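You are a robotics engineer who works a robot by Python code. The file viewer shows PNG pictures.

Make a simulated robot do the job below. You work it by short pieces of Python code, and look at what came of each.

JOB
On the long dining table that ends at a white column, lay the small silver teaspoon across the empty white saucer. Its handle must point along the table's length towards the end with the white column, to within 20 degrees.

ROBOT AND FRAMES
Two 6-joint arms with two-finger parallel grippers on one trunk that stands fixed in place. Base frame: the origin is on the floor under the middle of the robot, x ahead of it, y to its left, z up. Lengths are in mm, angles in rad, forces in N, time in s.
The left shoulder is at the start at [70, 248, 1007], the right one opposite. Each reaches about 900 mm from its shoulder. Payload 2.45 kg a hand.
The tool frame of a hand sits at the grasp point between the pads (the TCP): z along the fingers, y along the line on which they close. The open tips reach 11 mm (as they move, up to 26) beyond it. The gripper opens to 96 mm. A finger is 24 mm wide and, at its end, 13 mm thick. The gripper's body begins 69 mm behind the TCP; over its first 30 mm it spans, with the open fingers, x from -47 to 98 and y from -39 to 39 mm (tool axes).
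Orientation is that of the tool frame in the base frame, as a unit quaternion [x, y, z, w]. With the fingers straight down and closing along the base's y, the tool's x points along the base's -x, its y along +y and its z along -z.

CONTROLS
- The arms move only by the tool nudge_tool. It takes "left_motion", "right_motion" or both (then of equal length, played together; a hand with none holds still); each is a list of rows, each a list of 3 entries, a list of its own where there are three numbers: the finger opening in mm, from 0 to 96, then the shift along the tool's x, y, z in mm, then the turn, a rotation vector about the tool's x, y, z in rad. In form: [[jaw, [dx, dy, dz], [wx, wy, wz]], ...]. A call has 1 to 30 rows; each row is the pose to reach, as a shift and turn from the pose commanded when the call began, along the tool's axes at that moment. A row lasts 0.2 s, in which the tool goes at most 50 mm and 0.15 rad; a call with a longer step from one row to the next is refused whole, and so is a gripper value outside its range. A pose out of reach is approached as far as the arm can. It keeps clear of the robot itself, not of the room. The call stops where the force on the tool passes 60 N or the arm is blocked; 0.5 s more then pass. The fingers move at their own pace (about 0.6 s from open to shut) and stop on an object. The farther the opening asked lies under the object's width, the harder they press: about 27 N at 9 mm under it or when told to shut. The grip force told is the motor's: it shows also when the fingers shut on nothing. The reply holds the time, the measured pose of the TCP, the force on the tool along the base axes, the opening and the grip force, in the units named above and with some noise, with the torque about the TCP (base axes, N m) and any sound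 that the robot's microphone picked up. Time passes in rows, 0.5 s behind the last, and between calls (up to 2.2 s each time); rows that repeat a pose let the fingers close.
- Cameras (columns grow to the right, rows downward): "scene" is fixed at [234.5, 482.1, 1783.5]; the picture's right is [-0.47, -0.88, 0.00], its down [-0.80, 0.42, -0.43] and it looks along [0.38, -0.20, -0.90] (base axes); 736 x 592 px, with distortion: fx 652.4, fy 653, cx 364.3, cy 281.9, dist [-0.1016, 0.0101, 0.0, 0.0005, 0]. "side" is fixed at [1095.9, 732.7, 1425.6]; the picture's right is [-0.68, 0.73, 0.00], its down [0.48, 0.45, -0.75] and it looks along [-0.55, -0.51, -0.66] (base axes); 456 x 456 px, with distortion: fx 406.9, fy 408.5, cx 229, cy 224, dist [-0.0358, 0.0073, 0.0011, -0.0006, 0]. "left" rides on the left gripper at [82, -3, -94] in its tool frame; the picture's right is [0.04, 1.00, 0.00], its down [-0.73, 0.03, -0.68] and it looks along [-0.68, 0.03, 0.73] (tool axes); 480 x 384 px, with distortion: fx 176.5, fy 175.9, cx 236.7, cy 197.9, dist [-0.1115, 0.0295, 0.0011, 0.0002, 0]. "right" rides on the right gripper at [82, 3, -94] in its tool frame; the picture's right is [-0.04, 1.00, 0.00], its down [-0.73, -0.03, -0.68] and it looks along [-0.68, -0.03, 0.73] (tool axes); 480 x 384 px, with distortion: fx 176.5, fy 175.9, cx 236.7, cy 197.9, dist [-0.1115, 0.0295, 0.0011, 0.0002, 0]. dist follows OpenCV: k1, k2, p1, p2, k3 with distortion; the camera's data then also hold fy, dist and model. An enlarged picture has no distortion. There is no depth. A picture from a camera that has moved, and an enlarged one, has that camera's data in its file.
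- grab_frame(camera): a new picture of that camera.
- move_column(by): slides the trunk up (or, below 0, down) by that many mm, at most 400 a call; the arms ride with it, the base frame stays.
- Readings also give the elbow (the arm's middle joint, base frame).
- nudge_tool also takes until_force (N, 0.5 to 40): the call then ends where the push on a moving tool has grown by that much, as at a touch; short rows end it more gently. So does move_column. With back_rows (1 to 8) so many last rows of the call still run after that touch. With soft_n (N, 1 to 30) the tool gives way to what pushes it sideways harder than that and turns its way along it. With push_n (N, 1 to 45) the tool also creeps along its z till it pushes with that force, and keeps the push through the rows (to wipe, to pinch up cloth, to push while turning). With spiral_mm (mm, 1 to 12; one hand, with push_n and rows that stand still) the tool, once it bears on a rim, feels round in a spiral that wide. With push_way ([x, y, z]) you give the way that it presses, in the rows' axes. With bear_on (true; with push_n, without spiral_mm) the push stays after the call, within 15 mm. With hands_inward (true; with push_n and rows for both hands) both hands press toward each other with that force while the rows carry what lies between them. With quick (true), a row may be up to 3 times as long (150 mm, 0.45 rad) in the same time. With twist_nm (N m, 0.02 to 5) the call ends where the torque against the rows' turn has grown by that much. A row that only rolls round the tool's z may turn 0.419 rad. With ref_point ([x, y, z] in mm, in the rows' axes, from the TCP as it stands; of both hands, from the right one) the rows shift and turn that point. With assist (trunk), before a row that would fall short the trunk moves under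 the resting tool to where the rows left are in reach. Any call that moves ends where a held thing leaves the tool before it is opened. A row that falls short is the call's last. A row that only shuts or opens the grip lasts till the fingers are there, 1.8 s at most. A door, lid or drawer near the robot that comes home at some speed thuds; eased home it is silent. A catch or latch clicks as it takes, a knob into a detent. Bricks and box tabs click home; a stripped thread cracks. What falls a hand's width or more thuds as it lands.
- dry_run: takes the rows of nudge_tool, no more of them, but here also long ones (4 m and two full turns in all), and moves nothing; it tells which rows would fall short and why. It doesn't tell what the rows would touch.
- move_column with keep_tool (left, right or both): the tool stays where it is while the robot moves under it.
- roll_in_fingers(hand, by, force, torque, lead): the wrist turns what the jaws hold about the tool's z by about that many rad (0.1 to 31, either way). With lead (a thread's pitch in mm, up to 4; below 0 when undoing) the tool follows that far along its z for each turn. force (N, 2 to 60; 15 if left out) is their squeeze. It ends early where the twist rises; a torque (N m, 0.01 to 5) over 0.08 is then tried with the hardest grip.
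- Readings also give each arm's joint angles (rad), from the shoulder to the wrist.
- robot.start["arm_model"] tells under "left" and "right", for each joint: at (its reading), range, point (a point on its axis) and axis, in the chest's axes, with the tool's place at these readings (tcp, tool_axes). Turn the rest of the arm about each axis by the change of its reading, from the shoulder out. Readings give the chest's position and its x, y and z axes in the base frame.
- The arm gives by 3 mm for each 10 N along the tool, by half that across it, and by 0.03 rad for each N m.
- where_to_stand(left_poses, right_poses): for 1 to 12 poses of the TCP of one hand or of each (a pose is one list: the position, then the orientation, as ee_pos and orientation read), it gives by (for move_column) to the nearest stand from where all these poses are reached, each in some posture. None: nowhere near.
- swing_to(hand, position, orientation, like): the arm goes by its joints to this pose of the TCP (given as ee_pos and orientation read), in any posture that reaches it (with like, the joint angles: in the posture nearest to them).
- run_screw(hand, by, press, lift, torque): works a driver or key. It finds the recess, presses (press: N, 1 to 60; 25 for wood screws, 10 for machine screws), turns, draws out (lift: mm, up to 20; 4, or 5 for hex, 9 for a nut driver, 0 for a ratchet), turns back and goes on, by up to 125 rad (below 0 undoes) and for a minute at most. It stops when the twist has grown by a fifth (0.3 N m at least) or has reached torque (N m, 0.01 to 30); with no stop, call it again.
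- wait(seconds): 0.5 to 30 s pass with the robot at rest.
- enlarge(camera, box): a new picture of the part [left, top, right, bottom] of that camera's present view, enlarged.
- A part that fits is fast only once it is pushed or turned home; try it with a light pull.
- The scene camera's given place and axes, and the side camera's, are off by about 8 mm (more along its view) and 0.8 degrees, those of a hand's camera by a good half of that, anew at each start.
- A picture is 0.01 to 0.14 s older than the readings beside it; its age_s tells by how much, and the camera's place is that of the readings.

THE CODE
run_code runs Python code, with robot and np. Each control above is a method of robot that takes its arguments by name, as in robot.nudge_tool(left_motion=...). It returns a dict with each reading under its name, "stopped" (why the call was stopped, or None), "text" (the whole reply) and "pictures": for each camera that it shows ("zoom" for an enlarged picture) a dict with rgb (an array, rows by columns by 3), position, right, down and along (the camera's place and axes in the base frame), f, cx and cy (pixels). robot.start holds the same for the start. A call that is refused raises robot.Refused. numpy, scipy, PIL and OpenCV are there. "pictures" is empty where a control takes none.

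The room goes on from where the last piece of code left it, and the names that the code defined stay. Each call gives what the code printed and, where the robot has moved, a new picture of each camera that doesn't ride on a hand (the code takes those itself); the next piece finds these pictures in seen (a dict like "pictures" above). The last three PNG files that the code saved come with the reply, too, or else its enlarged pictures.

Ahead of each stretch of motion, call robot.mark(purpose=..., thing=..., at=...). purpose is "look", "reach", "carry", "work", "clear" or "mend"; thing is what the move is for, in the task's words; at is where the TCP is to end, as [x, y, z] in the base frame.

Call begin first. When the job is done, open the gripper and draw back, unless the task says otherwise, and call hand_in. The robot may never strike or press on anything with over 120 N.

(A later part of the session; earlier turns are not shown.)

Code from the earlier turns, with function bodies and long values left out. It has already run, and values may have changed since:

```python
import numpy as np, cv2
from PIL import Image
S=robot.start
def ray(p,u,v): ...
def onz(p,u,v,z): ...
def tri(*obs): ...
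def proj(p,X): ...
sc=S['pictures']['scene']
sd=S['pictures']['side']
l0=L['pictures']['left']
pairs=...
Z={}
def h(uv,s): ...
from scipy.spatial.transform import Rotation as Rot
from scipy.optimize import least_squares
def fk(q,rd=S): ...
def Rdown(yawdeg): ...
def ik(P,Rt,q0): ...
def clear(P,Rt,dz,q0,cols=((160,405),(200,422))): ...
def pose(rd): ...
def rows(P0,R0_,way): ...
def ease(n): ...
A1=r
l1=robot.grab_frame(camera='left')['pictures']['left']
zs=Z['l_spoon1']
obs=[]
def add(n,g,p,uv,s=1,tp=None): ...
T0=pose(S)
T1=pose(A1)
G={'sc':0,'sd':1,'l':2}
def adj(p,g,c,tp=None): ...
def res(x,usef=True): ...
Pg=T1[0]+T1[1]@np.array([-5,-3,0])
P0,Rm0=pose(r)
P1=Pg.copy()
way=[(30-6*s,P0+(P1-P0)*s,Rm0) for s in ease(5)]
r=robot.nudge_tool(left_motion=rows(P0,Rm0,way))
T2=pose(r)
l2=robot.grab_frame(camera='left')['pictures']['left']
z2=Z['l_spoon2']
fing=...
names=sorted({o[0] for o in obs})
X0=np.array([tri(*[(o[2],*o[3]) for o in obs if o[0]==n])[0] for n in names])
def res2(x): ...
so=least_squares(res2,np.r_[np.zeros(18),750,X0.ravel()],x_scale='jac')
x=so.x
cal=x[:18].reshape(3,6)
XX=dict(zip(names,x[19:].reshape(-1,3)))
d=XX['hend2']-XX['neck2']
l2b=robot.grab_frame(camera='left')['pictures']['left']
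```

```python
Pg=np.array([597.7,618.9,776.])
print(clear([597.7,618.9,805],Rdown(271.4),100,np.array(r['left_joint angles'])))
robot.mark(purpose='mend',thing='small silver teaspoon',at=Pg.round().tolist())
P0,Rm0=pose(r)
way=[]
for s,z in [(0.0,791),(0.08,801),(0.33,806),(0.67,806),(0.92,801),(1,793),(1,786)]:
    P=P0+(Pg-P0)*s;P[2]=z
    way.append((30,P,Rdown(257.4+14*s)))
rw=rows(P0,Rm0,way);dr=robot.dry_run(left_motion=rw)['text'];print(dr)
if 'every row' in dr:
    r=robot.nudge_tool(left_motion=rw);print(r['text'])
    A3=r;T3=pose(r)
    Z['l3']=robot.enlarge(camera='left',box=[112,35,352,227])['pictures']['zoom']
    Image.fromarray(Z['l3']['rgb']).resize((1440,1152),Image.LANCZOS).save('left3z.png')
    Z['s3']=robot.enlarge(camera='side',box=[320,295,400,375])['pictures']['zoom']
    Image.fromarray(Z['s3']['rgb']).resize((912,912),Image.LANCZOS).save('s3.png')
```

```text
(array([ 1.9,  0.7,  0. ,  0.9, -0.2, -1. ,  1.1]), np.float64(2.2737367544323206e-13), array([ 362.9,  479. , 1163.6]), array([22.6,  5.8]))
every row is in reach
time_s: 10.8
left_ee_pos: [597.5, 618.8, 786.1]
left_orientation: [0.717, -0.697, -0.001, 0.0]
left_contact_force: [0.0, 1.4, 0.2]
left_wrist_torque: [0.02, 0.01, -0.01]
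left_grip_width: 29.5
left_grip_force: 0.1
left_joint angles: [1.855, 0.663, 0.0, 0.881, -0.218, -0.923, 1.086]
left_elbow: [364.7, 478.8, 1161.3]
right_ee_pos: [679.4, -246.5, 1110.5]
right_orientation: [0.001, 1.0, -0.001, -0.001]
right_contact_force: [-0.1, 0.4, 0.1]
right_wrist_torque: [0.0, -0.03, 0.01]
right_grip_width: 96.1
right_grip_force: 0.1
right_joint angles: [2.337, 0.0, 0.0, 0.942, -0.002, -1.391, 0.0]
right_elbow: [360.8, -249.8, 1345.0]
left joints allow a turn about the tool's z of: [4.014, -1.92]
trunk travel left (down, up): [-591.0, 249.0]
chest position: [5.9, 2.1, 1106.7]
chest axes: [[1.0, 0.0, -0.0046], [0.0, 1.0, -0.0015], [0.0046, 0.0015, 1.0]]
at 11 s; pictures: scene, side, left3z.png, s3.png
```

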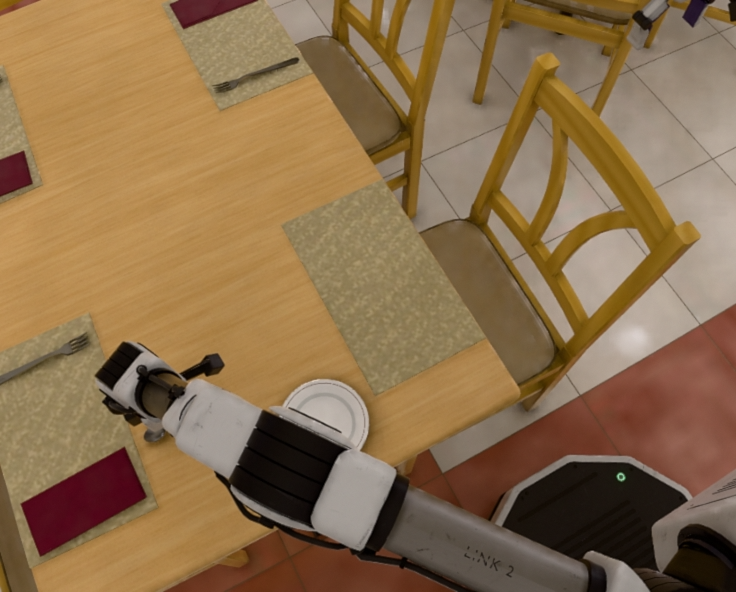

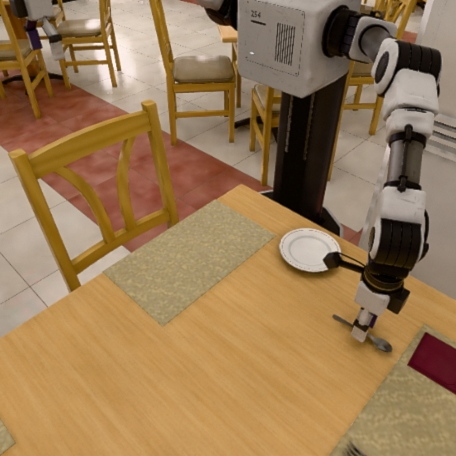

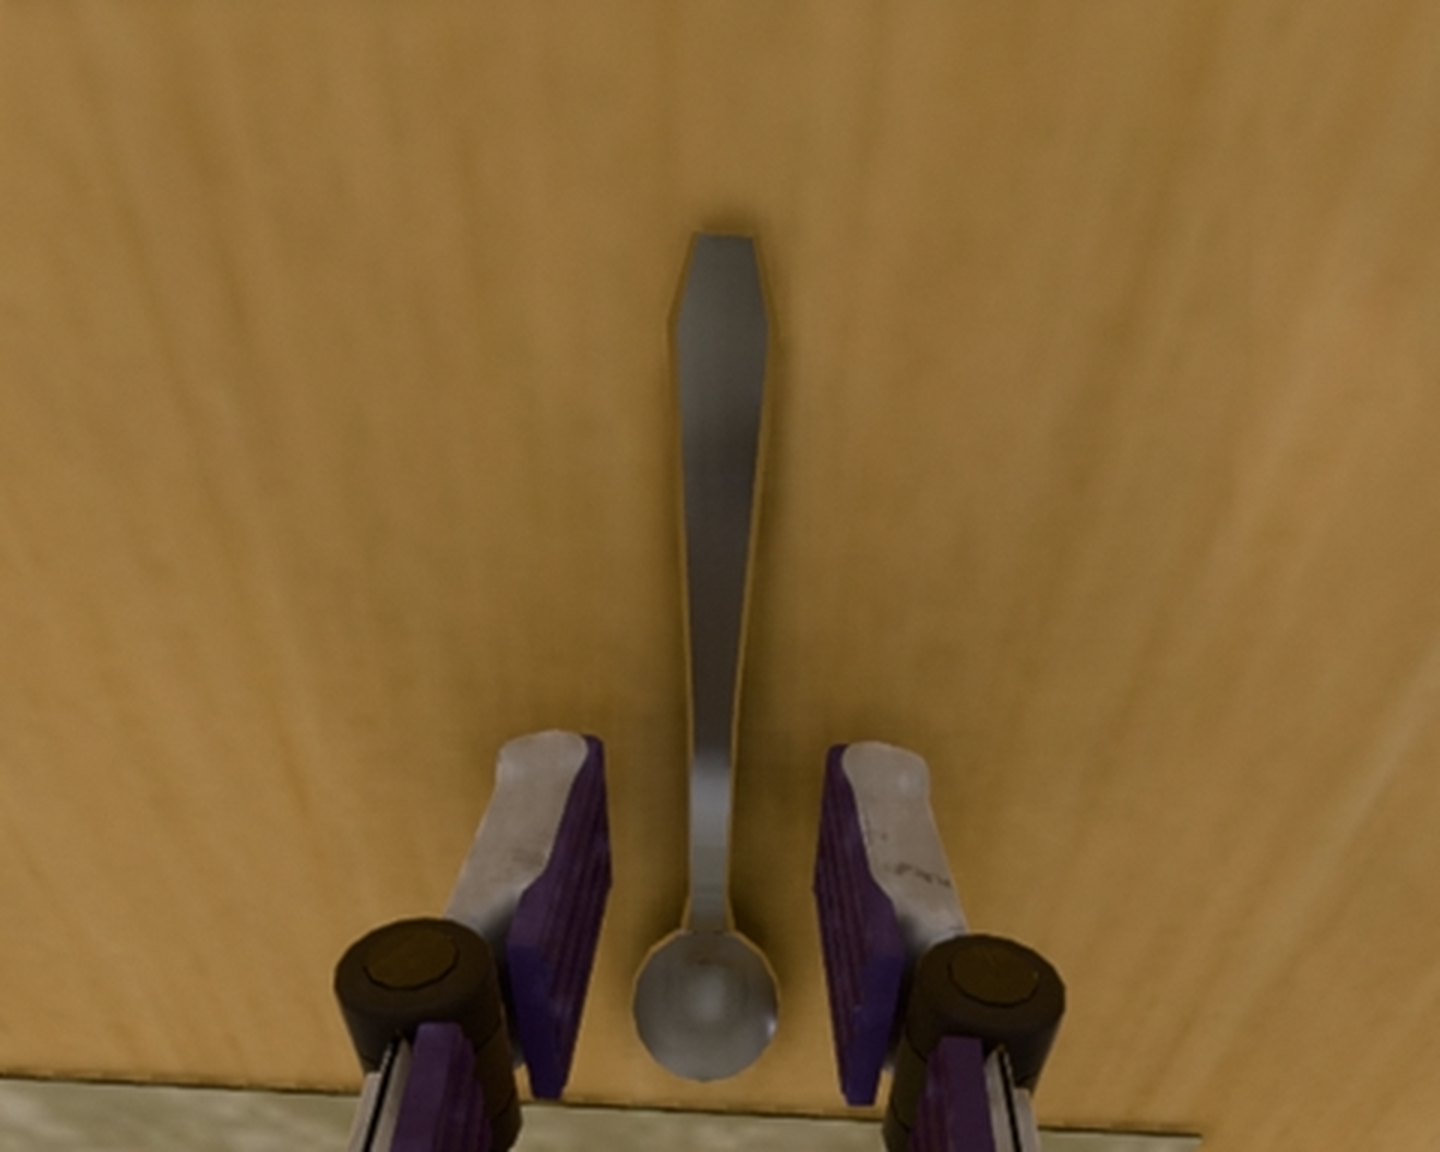

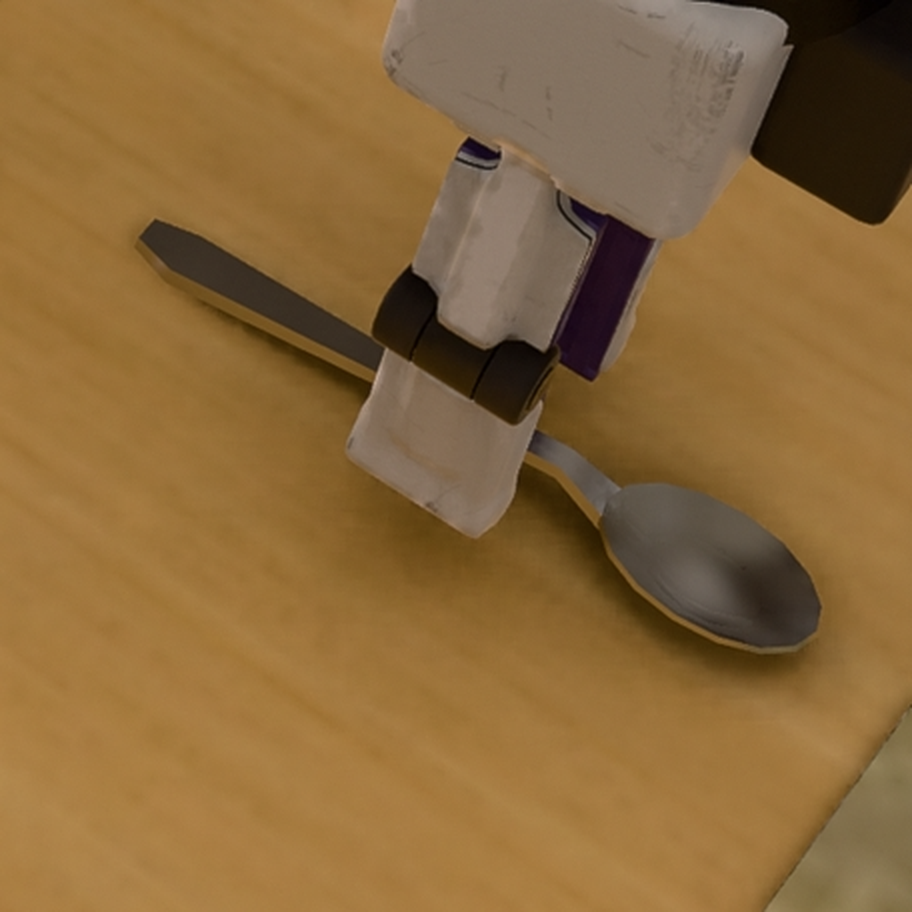

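```python
robot.mark(purpose='reach',thing='small silver teaspoon',at=[598,619,776])
r=robot.nudge_tool(left_motion=[[30,[0,0,d],[0,0,0]] for d in (3.5,6.5,8.5,10)],until_force=4)
print(r['stopped'],r['left_ee_pos'],r['left_contact_force'])
if not r['stopped']:
    r=robot.nudge_tool(left_motion=[[0,[0,0,0],[0,0,0]]]);print(r['text'])
A4=r;T4=pose(r)
Z['l4']=robot.enlarge(camera='left',box=[112,35,352,227])['pictures']['zoom']
Image.fromarray(Z['l4']['rgb']).resize((1440,1152),Image.LANCZOS).save('left4z.png')
Z['s4']=robot.enlarge(camera='side',box=[320,295,400,375])['pictures']['zoom']
Image.fromarray(Z['s4']['rgb']).resize((912,912),Image.LANCZOS).save('s4.png')
```

```text
None [596.3, 617.2, 777.8] [0.3, 0.2, -1.1]
time_s: 12.6
left_ee_pos: [596.3, 617.7, 777.4]
left_orientation: [0.716, -0.698, -0.001, 0.002]
left_contact_force: [0.1, -0.6, 0.2]
left_mean force: [-0.03, 0.17, 0.07]
left_wrist_torque: [0.01, -0.01, -0.04]
left_grip_width: 9.2
left_grip_force: 26.4
left_joint angles: [1.831, 0.66, 0.0, 0.869, -0.199, -0.915, 1.075]
left_elbow: [366.4, 479.1, 1152.7]
right_ee_pos: [679.4, -246.5, 1110.5]
right_orientation: [0.001, 1.0, -0.001, -0.001]
right_contact_force: [-0.4, -0.6, -0.4]
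right_mean force: [0.17, 0.4, 0.05]
right_wrist_torque: [0.0, 0.0, 0.02]
right_grip_width: 96.1
right_grip_force: 0.0
right_joint angles: [2.337, 0.0, 0.0, 0.942, -0.002, -1.391, 0.0]
right_elbow: [360.8, -249.8, 1345.0]
left joints allow a turn about the tool's z of: [4.014, -1.92]
trunk travel left (down, up): [-591.0, 249.0]
chest position: [6.0, 2.1, 1106.7]
chest axes: [[1.0, 0.0, -0.0047], [0.0, 1.0, -0.0015], [0.0047, 0.0015, 1.0]]
at 13 s; pictures: scene, side, left4z.png, s4.png
```

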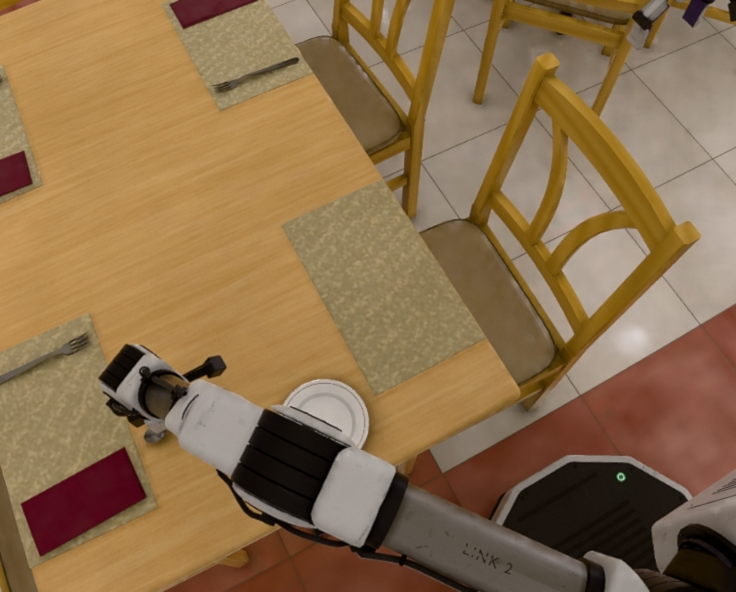

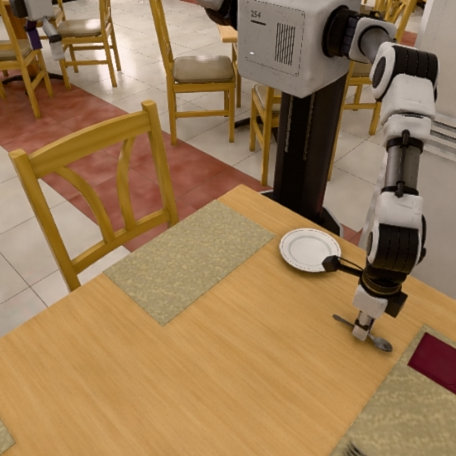

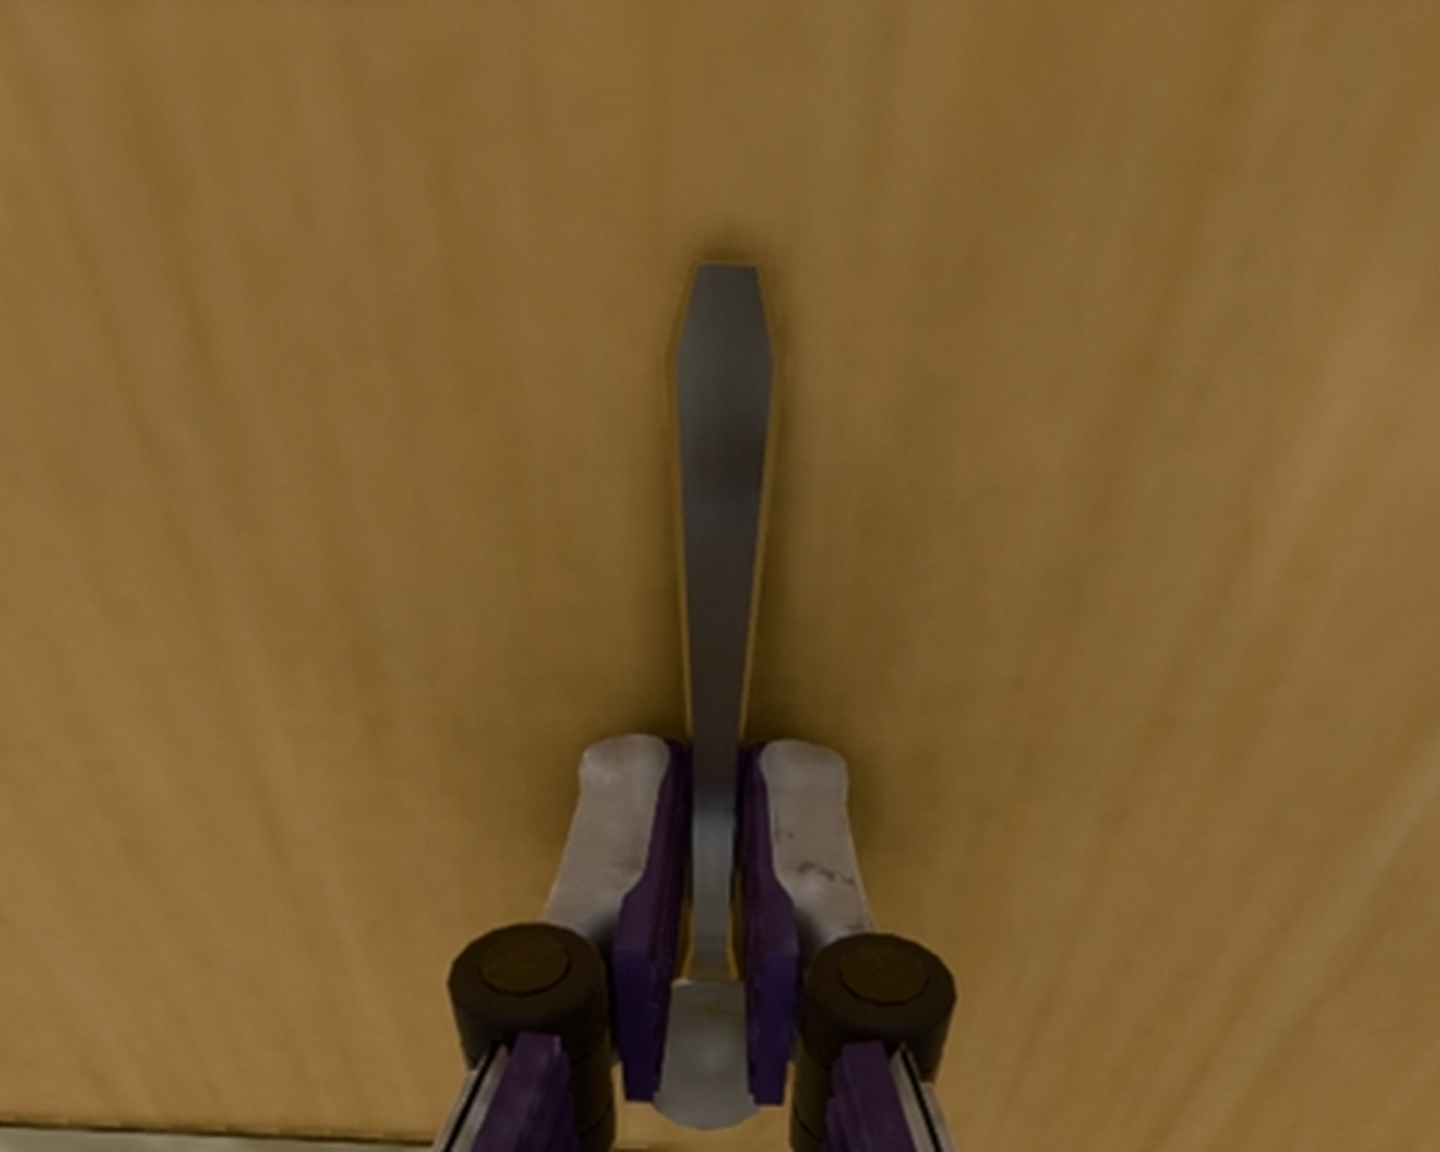

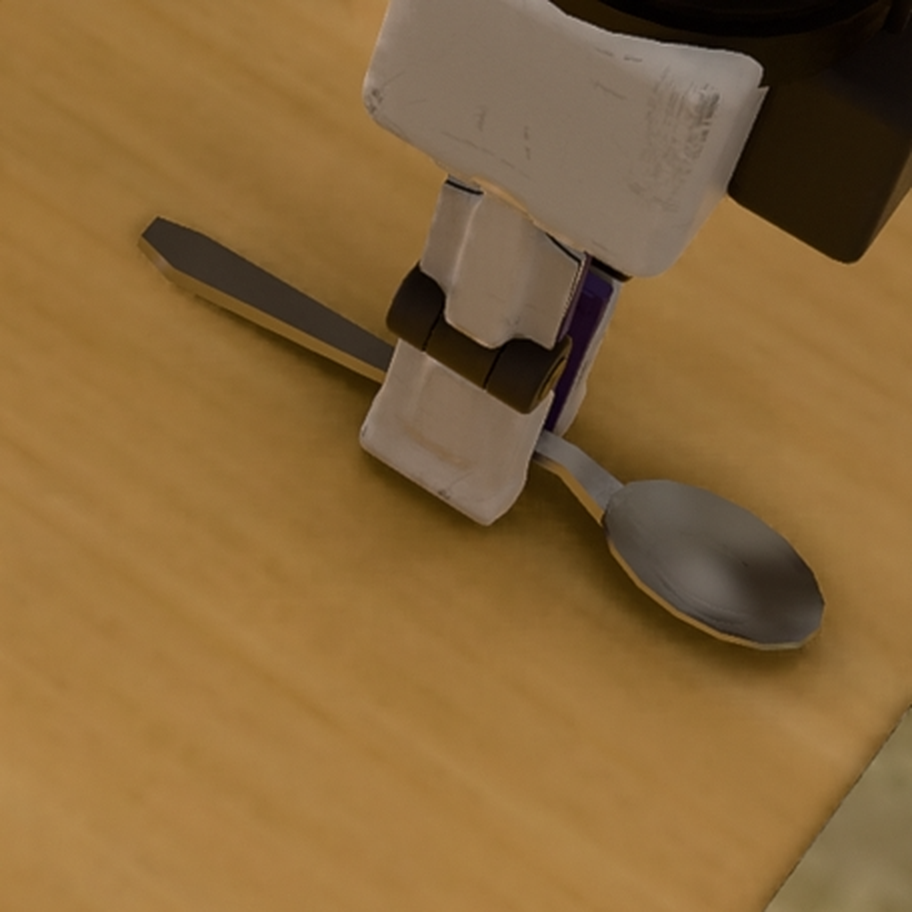

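```python
robot.mark(purpose='carry',thing='small silver teaspoon',at=[485,419,790])
r=robot.move_column(by=130);print(r['text'])
A5=r;T5=pose(r)
Z['l5']=robot.enlarge(camera='left',box=[112,35,352,227])['pictures']['zoom']
Image.fromarray(Z['l5']['rgb']).resize((960,768),Image.LANCZOS).save('left5z.png')
Z['d5']=robot.enlarge(camera='side',box=[270,210,350,290])['pictures']['zoom']
Image.fromarray(Z['d5']['rgb']).resize((912,912),Image.LANCZOS).save('d5.png')
pb=adj(Z['b'],'sc',cal);pd_=adj(Z['d'],'sd',cal)
circ={'line':([(172,298),(380,87),(572,280),(365,486),(230,150),(520,148),(510,430),(235,435)],[(138,422),(410,228),(777,490),(520,674),(240,272),(680,315),(720,603),(250,597)]),
      'wellout':([(218,295),(378,133),(527,282),(367,441)],[(206,440),(420,290),(700,485),(490,636)]),
      'wellin':([(236,295),(378,152),(510,285),(367,427)],[(232,445),(425,319),(671,490),(490,627)])}
for k,(a,b) in circ.items():
    def f(v):
        P=[onz(pb,*uv,v[2]) for uv in a]+[onz(pd_,*h(uv,2),v[2]) for uv in b]
        return np.linalg.norm(np.array(P)[:,:2]-v[:2],axis=1)-v[3]
    s_=least_squares(f,[483,420,760,60]);print(k,s_.x,np.abs(s_.fun).max())
```

```text
time_s: 14.8
left_ee_pos: [596.4, 617.7, 906.2]
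left_orientation: [0.717, -0.697, -0.001, 0.003]
left_contact_force: [-0.1, -1.0, -0.4]
left_wrist_torque: [0.03, -0.04, 0.0]
left_grip_width: 9.2
left_grip_force: 26.8
left_joint angles: [1.829, 0.66, 0.0, 0.871, -0.199, -0.915, 1.075]
left_elbow: [366.8, 481.0, 1283.1]
right_ee_pos: [680.5, -246.7, 1239.3]
right_orientation: [0.001, 1.0, -0.001, -0.002]
right_contact_force: [-0.5, -0.1, -0.3]
right_wrist_torque: [-0.01, 0.01, -0.04]
right_grip_width: 96.1
right_grip_force: 0.0
right_joint angles: [2.337, 0.002, 0.0, 0.944, -0.002, -1.389, 0.0]
right_elbow: [360.0, -247.1, 1477.1]
trunk travel left (down, up): [-721.0, 119.0]
chest position: [6.2, 1.8, 1236.6]
chest axes: [[1.0, 0.0, -0.0051], [0.0, 1.0, -0.0016], [0.0051, 0.0016, 1.0]]
line [485.9 418.1 765.5  64.2] 0.7261604567995548
wellout [486.3 418.1 761.2  49.8] 0.3186095746498552
wellin [486.1 418.3 757.8  44.4] 0.402298396218157
at 15 s; pictures: scene, side, left5z.png, d5.png
```

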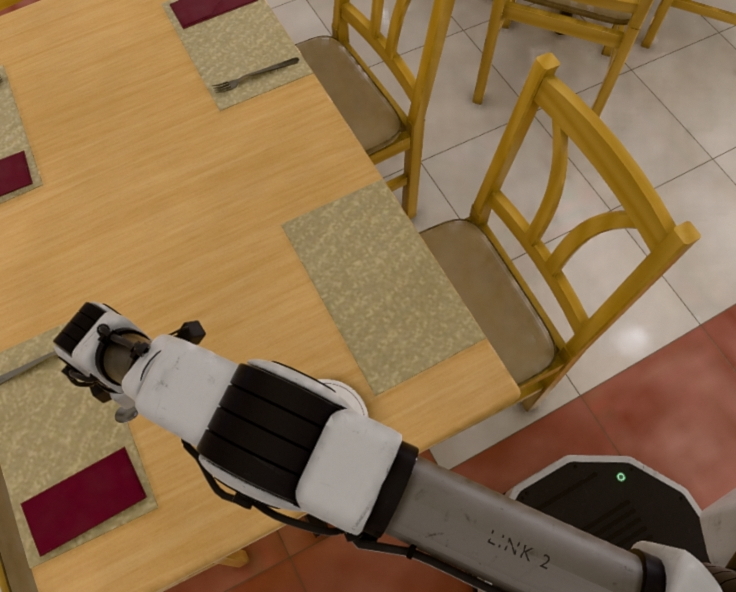

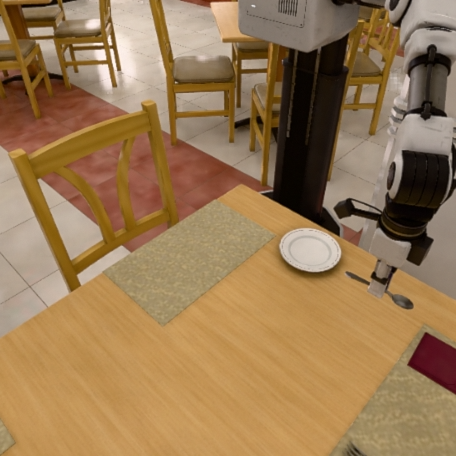

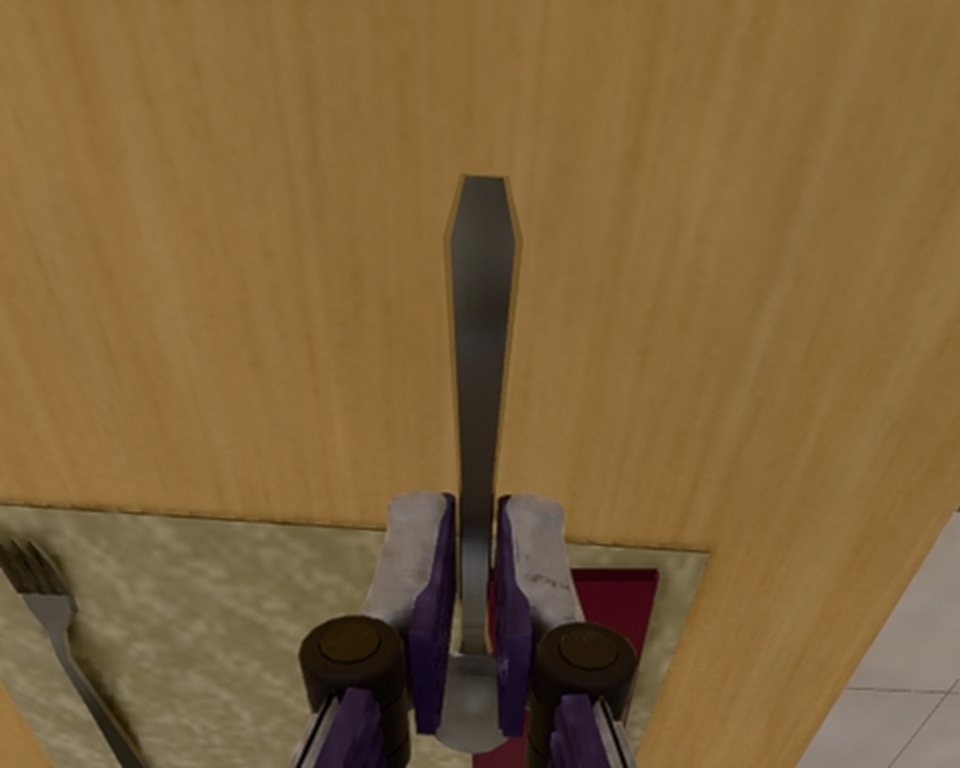

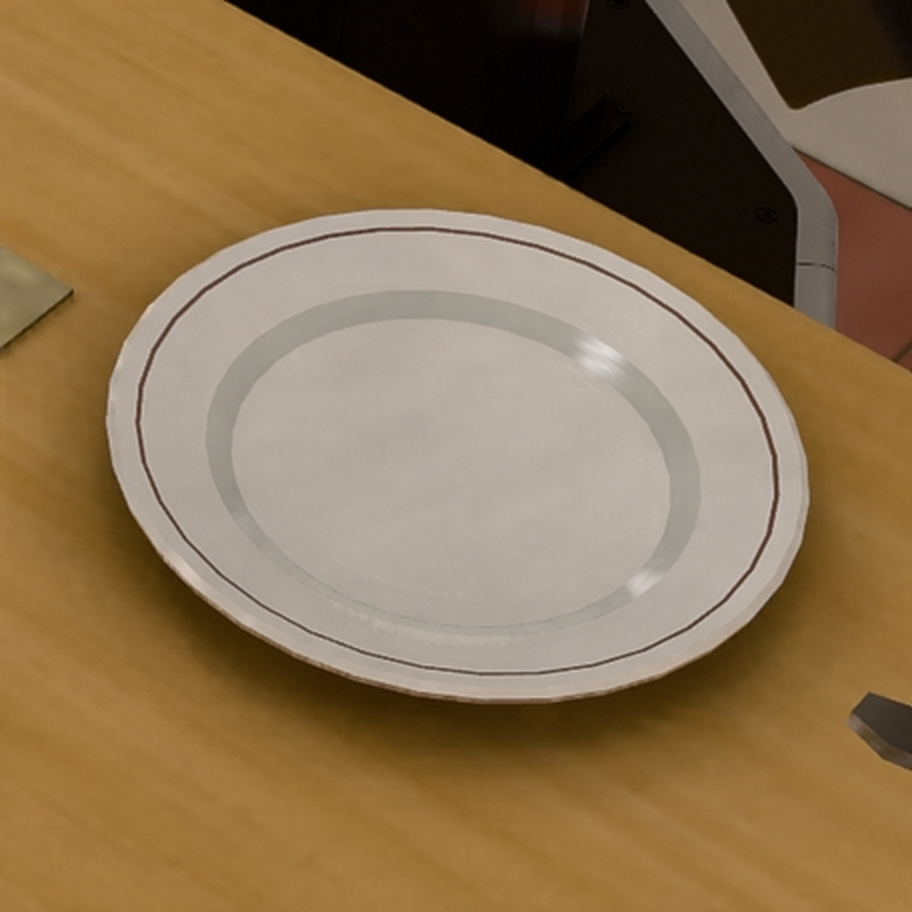

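```python
P0,Rm0=pose(r);P1=np.array([487.5,418.2,803.])
tilt=np.radians(2.4)
Rp=Rdown(180)@Rot.from_rotvec([0,tilt,0]).as_matrix();print('tool x',Rp[:,0].round(3).tolist())
way=[]
for s in ease(18):
    P=P0+(P1-P0)*np.array([s**1.5,s,s**1.3])
    way.append((0,P,Rdown(271.5-91.5*s)@Rot.from_rotvec([0,tilt*s,0]).as_matrix()))
qq=np.array(r['left_joint angles']);mn=1e9
for j,P,Rm in way:
    qq,e,el,dd=clear(P,Rm,230,qq);print(P,qq.round(2).tolist(),dd);mn=min(mn,dd[0])
rw=rows(P0,Rm0,way);dr=robot.dry_run(left_motion=rw)['text'];print(dr)
if 'every row' in dr and mn>15 and Rp[2,0]>0:
    robot.mark(purpose='carry',thing='small silver teaspoon',at=[487,418,791])
    r=robot.nudge_tool(left_motion=rw);print(r['text'])
    A6=r;T6=pose(r)
    Z['l6']=robot.enlarge(camera='left',box=[92,15,372,239])['pictures']['zoom']
    Image.fromarray(Z['l6']['rgb']).resize((1440,1152),Image.LANCZOS).save('left6z.png')
    Z['d6']=robot.enlarge(camera='side',box=[270,210,350,290])['pictures']['zoom']
    Image.fromarray(Z['d6']['rgb']).resize((912,912),Image.LANCZOS).save('d6.png')
```

```text
tool x [-0.999, 0.0, 0.042]
[596.3 615.9 906. ] [1.8, 0.65, 0.0, 0.83, -0.17, -0.93, 1.05] [25.9 11.4]
[595.7 610.9 904.9] [1.81, 0.65, -0.0, 0.86, -0.18, -0.91, 1.02] [26.2 11.5]
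[594.2 602.9 902.7] [1.83, 0.64, -0.0, 0.9, -0.19, -0.89, 0.98] [26.6 11.5]
[591.5 592.5 899.2] [1.85, 0.64, -0.0, 0.96, -0.21, -0.85, 0.92] [27.  11.5]
[587.5 580.1 894.4] [1.86, 0.63, -0.0, 1.02, -0.23, -0.81, 0.85] [27.6 11.7]
[582.  566.  888.4] [1.88, 0.62, 0.0, 1.09, -0.25, -0.76, 0.77] [28.4 12.1]
[575.2 550.7 881.2] [1.9, 0.61, 0.0, 1.16, -0.28, -0.71, 0.69] [29.5 12.9]
[567.1 534.5 873.1] [1.91, 0.6, -0.0, 1.23, -0.3, -0.66, 0.6] [30.9 14.2]
[557.9 518.  864.3] [1.92, 0.59, -0.0, 1.3, -0.33, -0.61, 0.51] [32.8 16.2]
[547.9 501.4 855. ] [1.92, 0.58, -0.0, 1.37, -0.36, -0.55, 0.43] [35.1 18.9]
[537.5 485.2 845.6] [1.92, 0.56, 0.0, 1.43, -0.39, -0.5, 0.35] [37.8 22.4]
[527.  469.9 836.3] [1.91, 0.54, 0.0, 1.49, -0.42, -0.45, 0.29] [40.9 26.4]
[516.8 455.8 827.6] [1.91, 0.52, 0.0, 1.54, -0.46, -0.4, 0.23] [44.1 30.8]
[507.5 443.4 819.6] [1.9, 0.51, 0.0, 1.58, -0.49, -0.36, 0.19] [47.3 35.4]
[499.4 433.  812.8] [1.89, 0.49, 0.0, 1.61, -0.53, -0.32, 0.17] [50.2 39.6]
[493.1 425.  807.6] [1.88, 0.48, -0.0, 1.64, -0.57, -0.29, 0.15] [52.5 43. ]
[489.  420.  804.2] [1.87, 0.47, 0.0, 1.65, -0.59, -0.27, 0.15] [54.1 45.4]
[487.5 418.2 803. ] [1.87, 0.46, 0.0, 1.66, -0.6, -0.27, 0.15] [54.7 46.2]
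every row is in reach
time_s: 18.7
left_ee_pos: [487.9, 417.8, 803.3]
left_orientation: [0.003, 1.0, -0.001, -0.018]
left_contact_force: [-0.4, -0.1, 0.2]
left_wrist_torque: [-0.06, 0.03, 0.01]
left_grip_width: 9.2
left_grip_force: 26.9
left_joint angles: [1.887, 0.473, 0.0, 1.688, -0.677, -0.248, 0.209]
left_elbow: [394.9, 422.9, 1309.4]
right_ee_pos: [680.4, -247.8, 1241.4]
right_orientation: [0.001, 1.0, -0.001, -0.001]
right_contact_force: [1.0, 0.6, 0.2]
right_wrist_torque: [-0.01, -0.02, 0.01]
right_grip_width: 96.1
right_grip_force: 0.2
right_joint angles: [2.337, 0.0, 0.0, 0.944, -0.002, -1.391, 0.002]
right_elbow: [363.4, -248.4, 1474.0]
left joints allow a turn about the tool's z of: [3.142, -2.793]
trunk travel left (down, up): [-721.0, 119.0]
chest position: [5.5, 1.3, 1236.1]
chest axes: [[1.0, 0.0, -0.0046], [0.0, 1.0, -0.0009], [0.0046, 0.0009, 1.0]]
at 19 s; pictures: scene, side, left6z.png, d6.png
```

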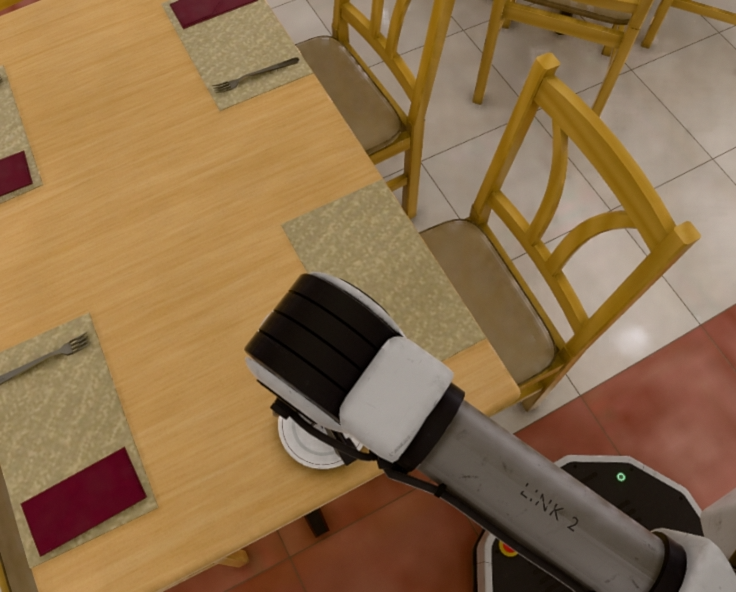

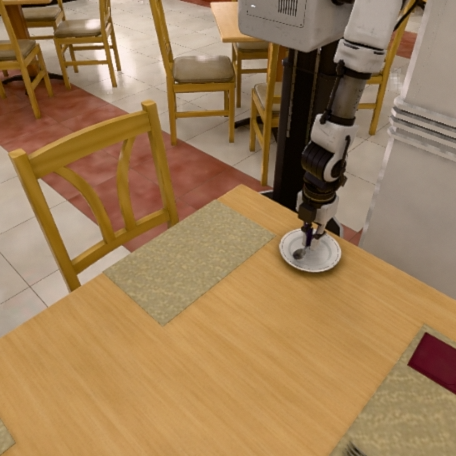

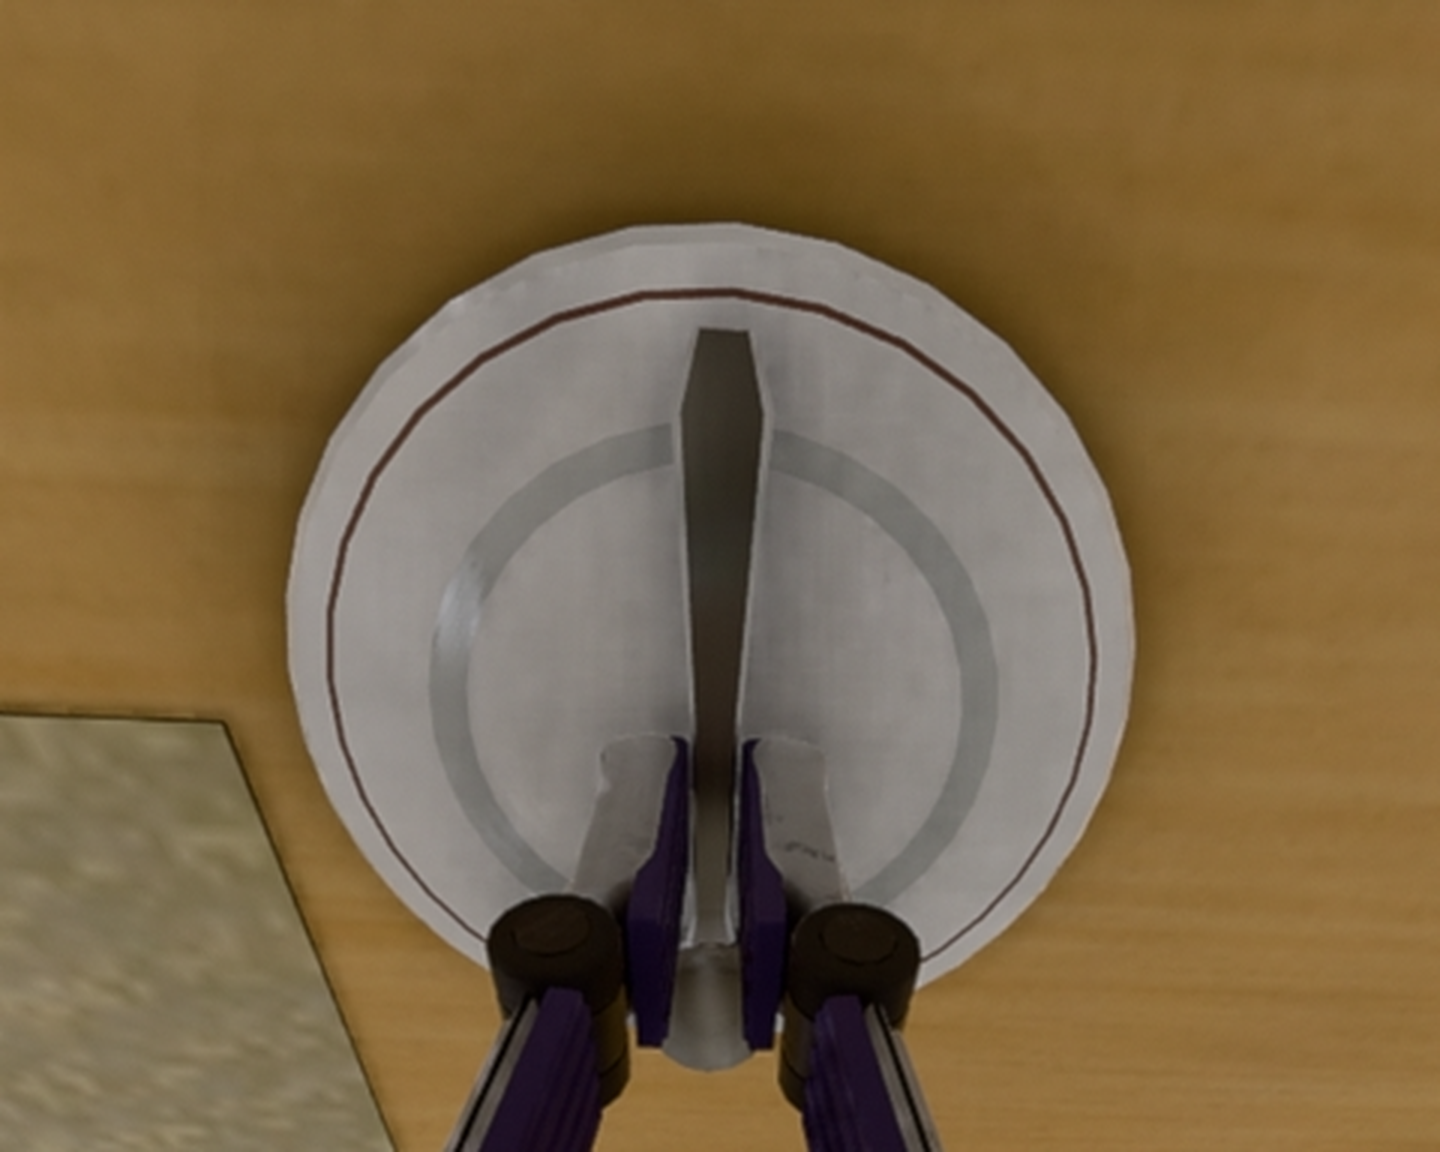

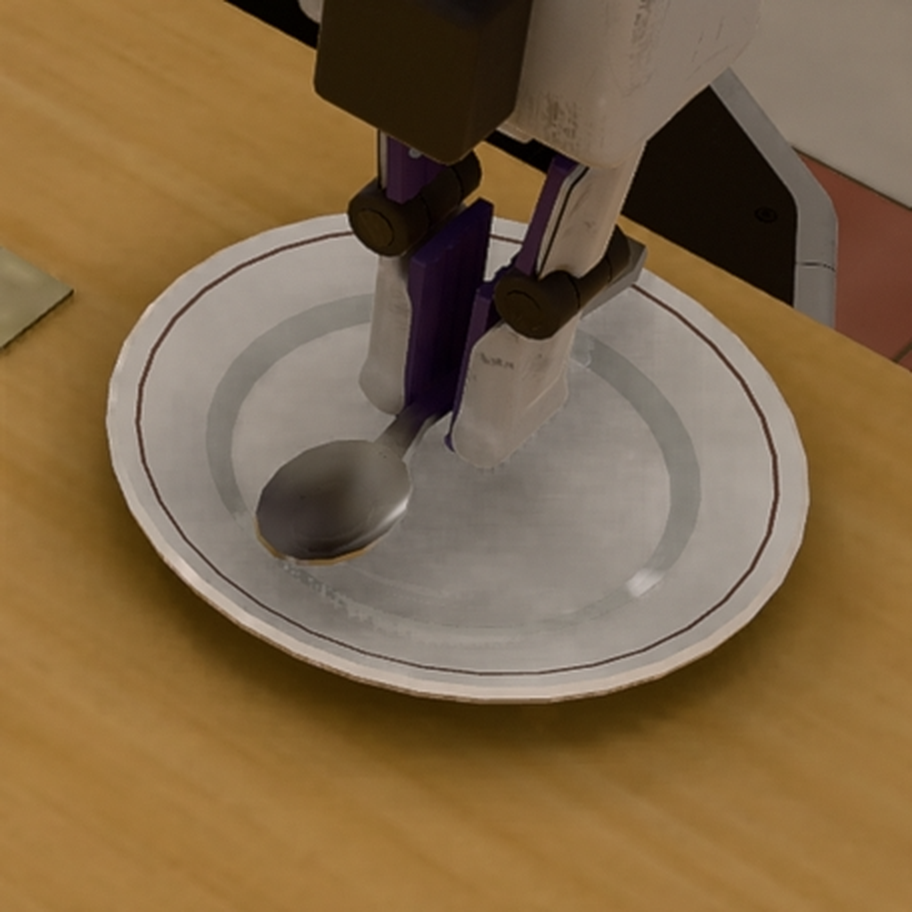

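```python
P0,Rm0=pose(r)
way=[(0,P0+[0,0,-d],Rm0) for d in (3,6,8,9.5,10.5,11.5,12.5,13.5,14.5,15.5,16.5)]
r=robot.nudge_tool(left_motion=rows(P0,Rm0,way),until_force=2.5);print(r['text'])
A7=r
Z['l7']=robot.enlarge(camera='left',box=[92,15,372,239])['pictures']['zoom']
Image.fromarray(Z['l7']['rgb']).resize((960,768),Image.LANCZOS).save('left7z.png')
Z['d7']=robot.enlarge(camera='side',box=[270,210,350,290])['pictures']['zoom']
Image.fromarray(Z['d7']['rgb']).resize((912,912),Image.LANCZOS).save('d7.png')
```

```text
time_s: 20.5
left_ee_pos: [487.2, 417.3, 793.5]
left_orientation: [0.002, 1.0, -0.001, -0.016]
left_contact_force: [0.8, -0.7, 1.9]
left_wrist_torque: [-0.02, 0.04, -0.03]
left_grip_width: 9.2
left_grip_force: 27.7
left_joint angles: [1.859, 0.464, 0.0, 1.669, -0.642, -0.234, 0.182]
left_elbow: [399.4, 416.4, 1304.0]
right_ee_pos: [680.4, -248.2, 1241.2]
right_orientation: [0.001, 1.0, -0.001, -0.001]
right_contact_force: [-0.7, -0.2, 0.5]
right_wrist_torque: [-0.02, 0.04, -0.04]
right_grip_width: 96.1
right_grip_force: 0.0
right_joint angles: [2.335, 0.0, 0.0, 0.942, -0.002, -1.391, 0.002]
right_elbow: [360.9, -247.5, 1473.6]
left joints allow a turn about the tool's z of: [3.142, -2.793]
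trunk travel left (down, up): [-721.0, 119.0]
chest position: [5.3, 1.0, 1236.1]
chest axes: [[1.0, 0.0, -0.0044], [0.0, 1.0, -0.0007], [0.0044, 0.0007, 1.0]]
stopped in row 7 (left hand): the force on the tool changed by as much as was asked; the commanded pose now lies on the row's line, as far along as the tool got
at 21 s; pictures: scene, side, left7z.png, d7.png
```

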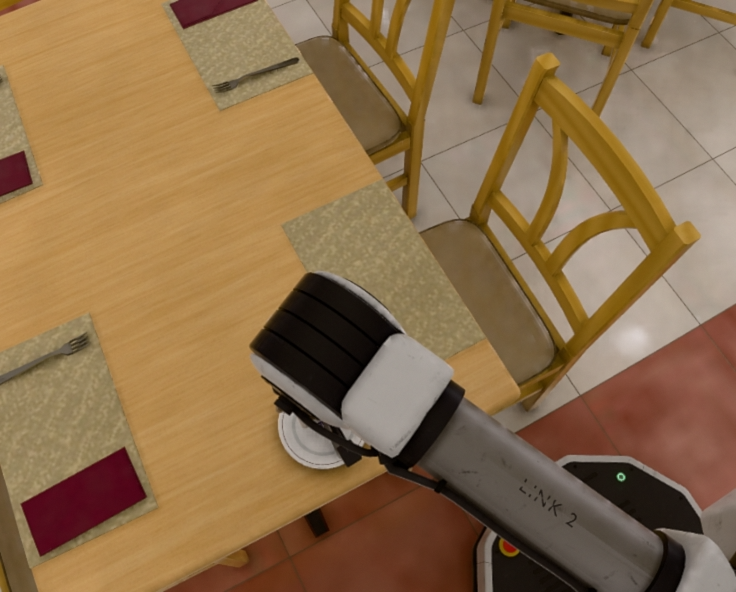

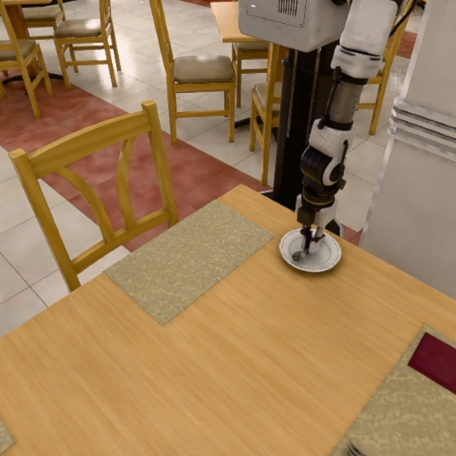

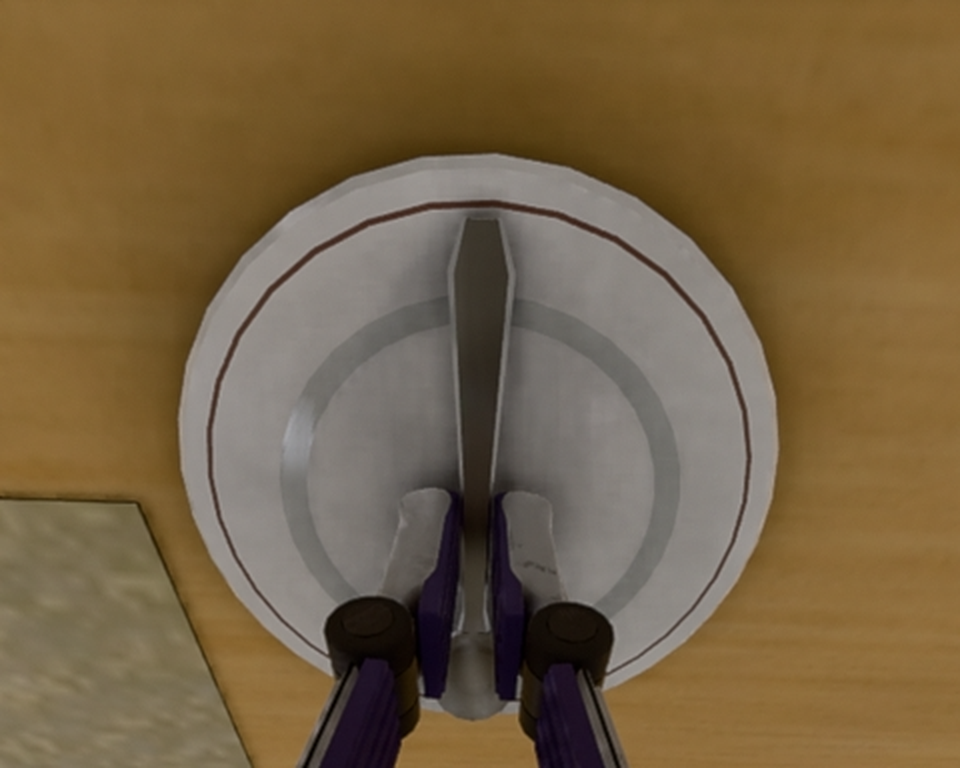

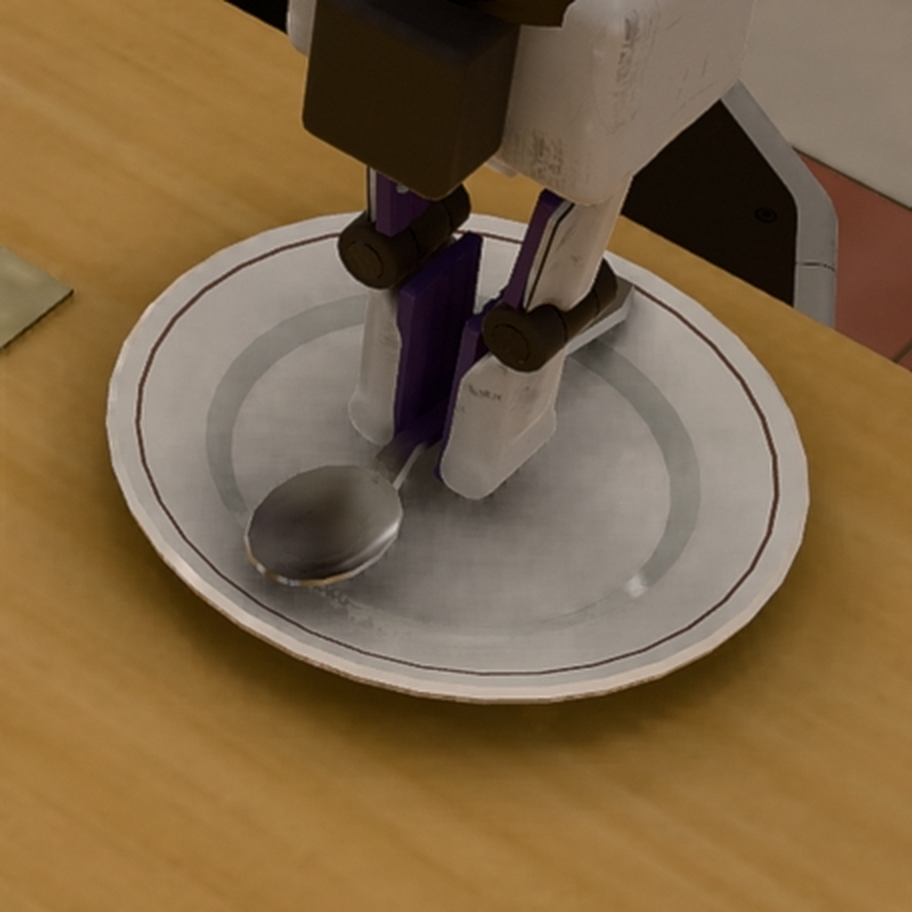

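```python
P0,Rm0=pose(r);P1=np.array([560,330,930.])
way=[(36+60*min(1,s*1.5),P0+(P1-P0)*np.array([s**2.2,s**2.2,s]),Rm0) for s in ease(9)]
qq=np.array(r['left_joint angles']);mn=1e9
for j,P,Rm in way:
    qq,e,el,dd=clear(P,Rm,230,qq);mn=min(mn,dd.min())
rw=rows(P0,Rm0,way);dr=robot.dry_run(left_motion=rw)['text'];print(dr,mn)
if 'every row' in dr and mn>15:
    robot.mark(purpose='clear',thing='small silver teaspoon',at=P1.tolist())
    r=robot.nudge_tool(left_motion=[[36,[0,0,0],[0,0,0]]]);print(r['left_grip_width'],r['stopped'],[l for l in r['text'].splitlines() if 'sound' in l or 'heard' in l])
    if r['left_grip_width']>25:
        r=robot.nudge_tool(left_motion=rw);print(r['text'])
Z['b8']=robot.enlarge(camera='scene',box=[263,365,383,485])['pictures']['zoom']
Z['d8']=robot.enlarge(camera='side',box=[270,210,350,290])['pictures']['zoom']
```

```text
every row is in reach 40.06774375463907
36.1 None []
time_s: 24.3
left_ee_pos: [560.9, 330.8, 929.0]
left_orientation: [0.001, 1.0, 0.002, -0.017]
left_contact_force: [-0.3, -0.4, 0.0]
left_wrist_torque: [0.0, -0.01, -0.01]
left_grip_width: 96.3
left_grip_force: 0.2
left_joint angles: [2.128, 0.22, 0.0, 1.67, -0.267, -0.49, 0.051]
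left_elbow: [400.7, 329.4, 1403.3]
right_ee_pos: [680.8, -248.2, 1241.0]
right_orientation: [0.001, 1.0, -0.001, -0.001]
right_contact_force: [0.2, 0.2, 0.5]
right_wrist_torque: [-0.01, 0.0, -0.01]
right_grip_width: 96.1
right_grip_force: 0.1
right_joint angles: [2.337, 0.0, 0.0, 0.944, -0.002, -1.391, 0.002]
right_elbow: [362.8, -245.7, 1471.9]
left joints allow a turn about the tool's z of: [2.967, -2.967]
trunk travel left (down, up): [-721.0, 119.0]
chest position: [5.8, 0.3, 1236.5]
chest axes: [[1.0, -0.0001, -0.0047], [0.0, 1.0, -0.0005], [0.0047, 0.0005, 1.0]]
at 24 s; pictures: scene, side, 056_zoom.png, 057_zoom.png
```

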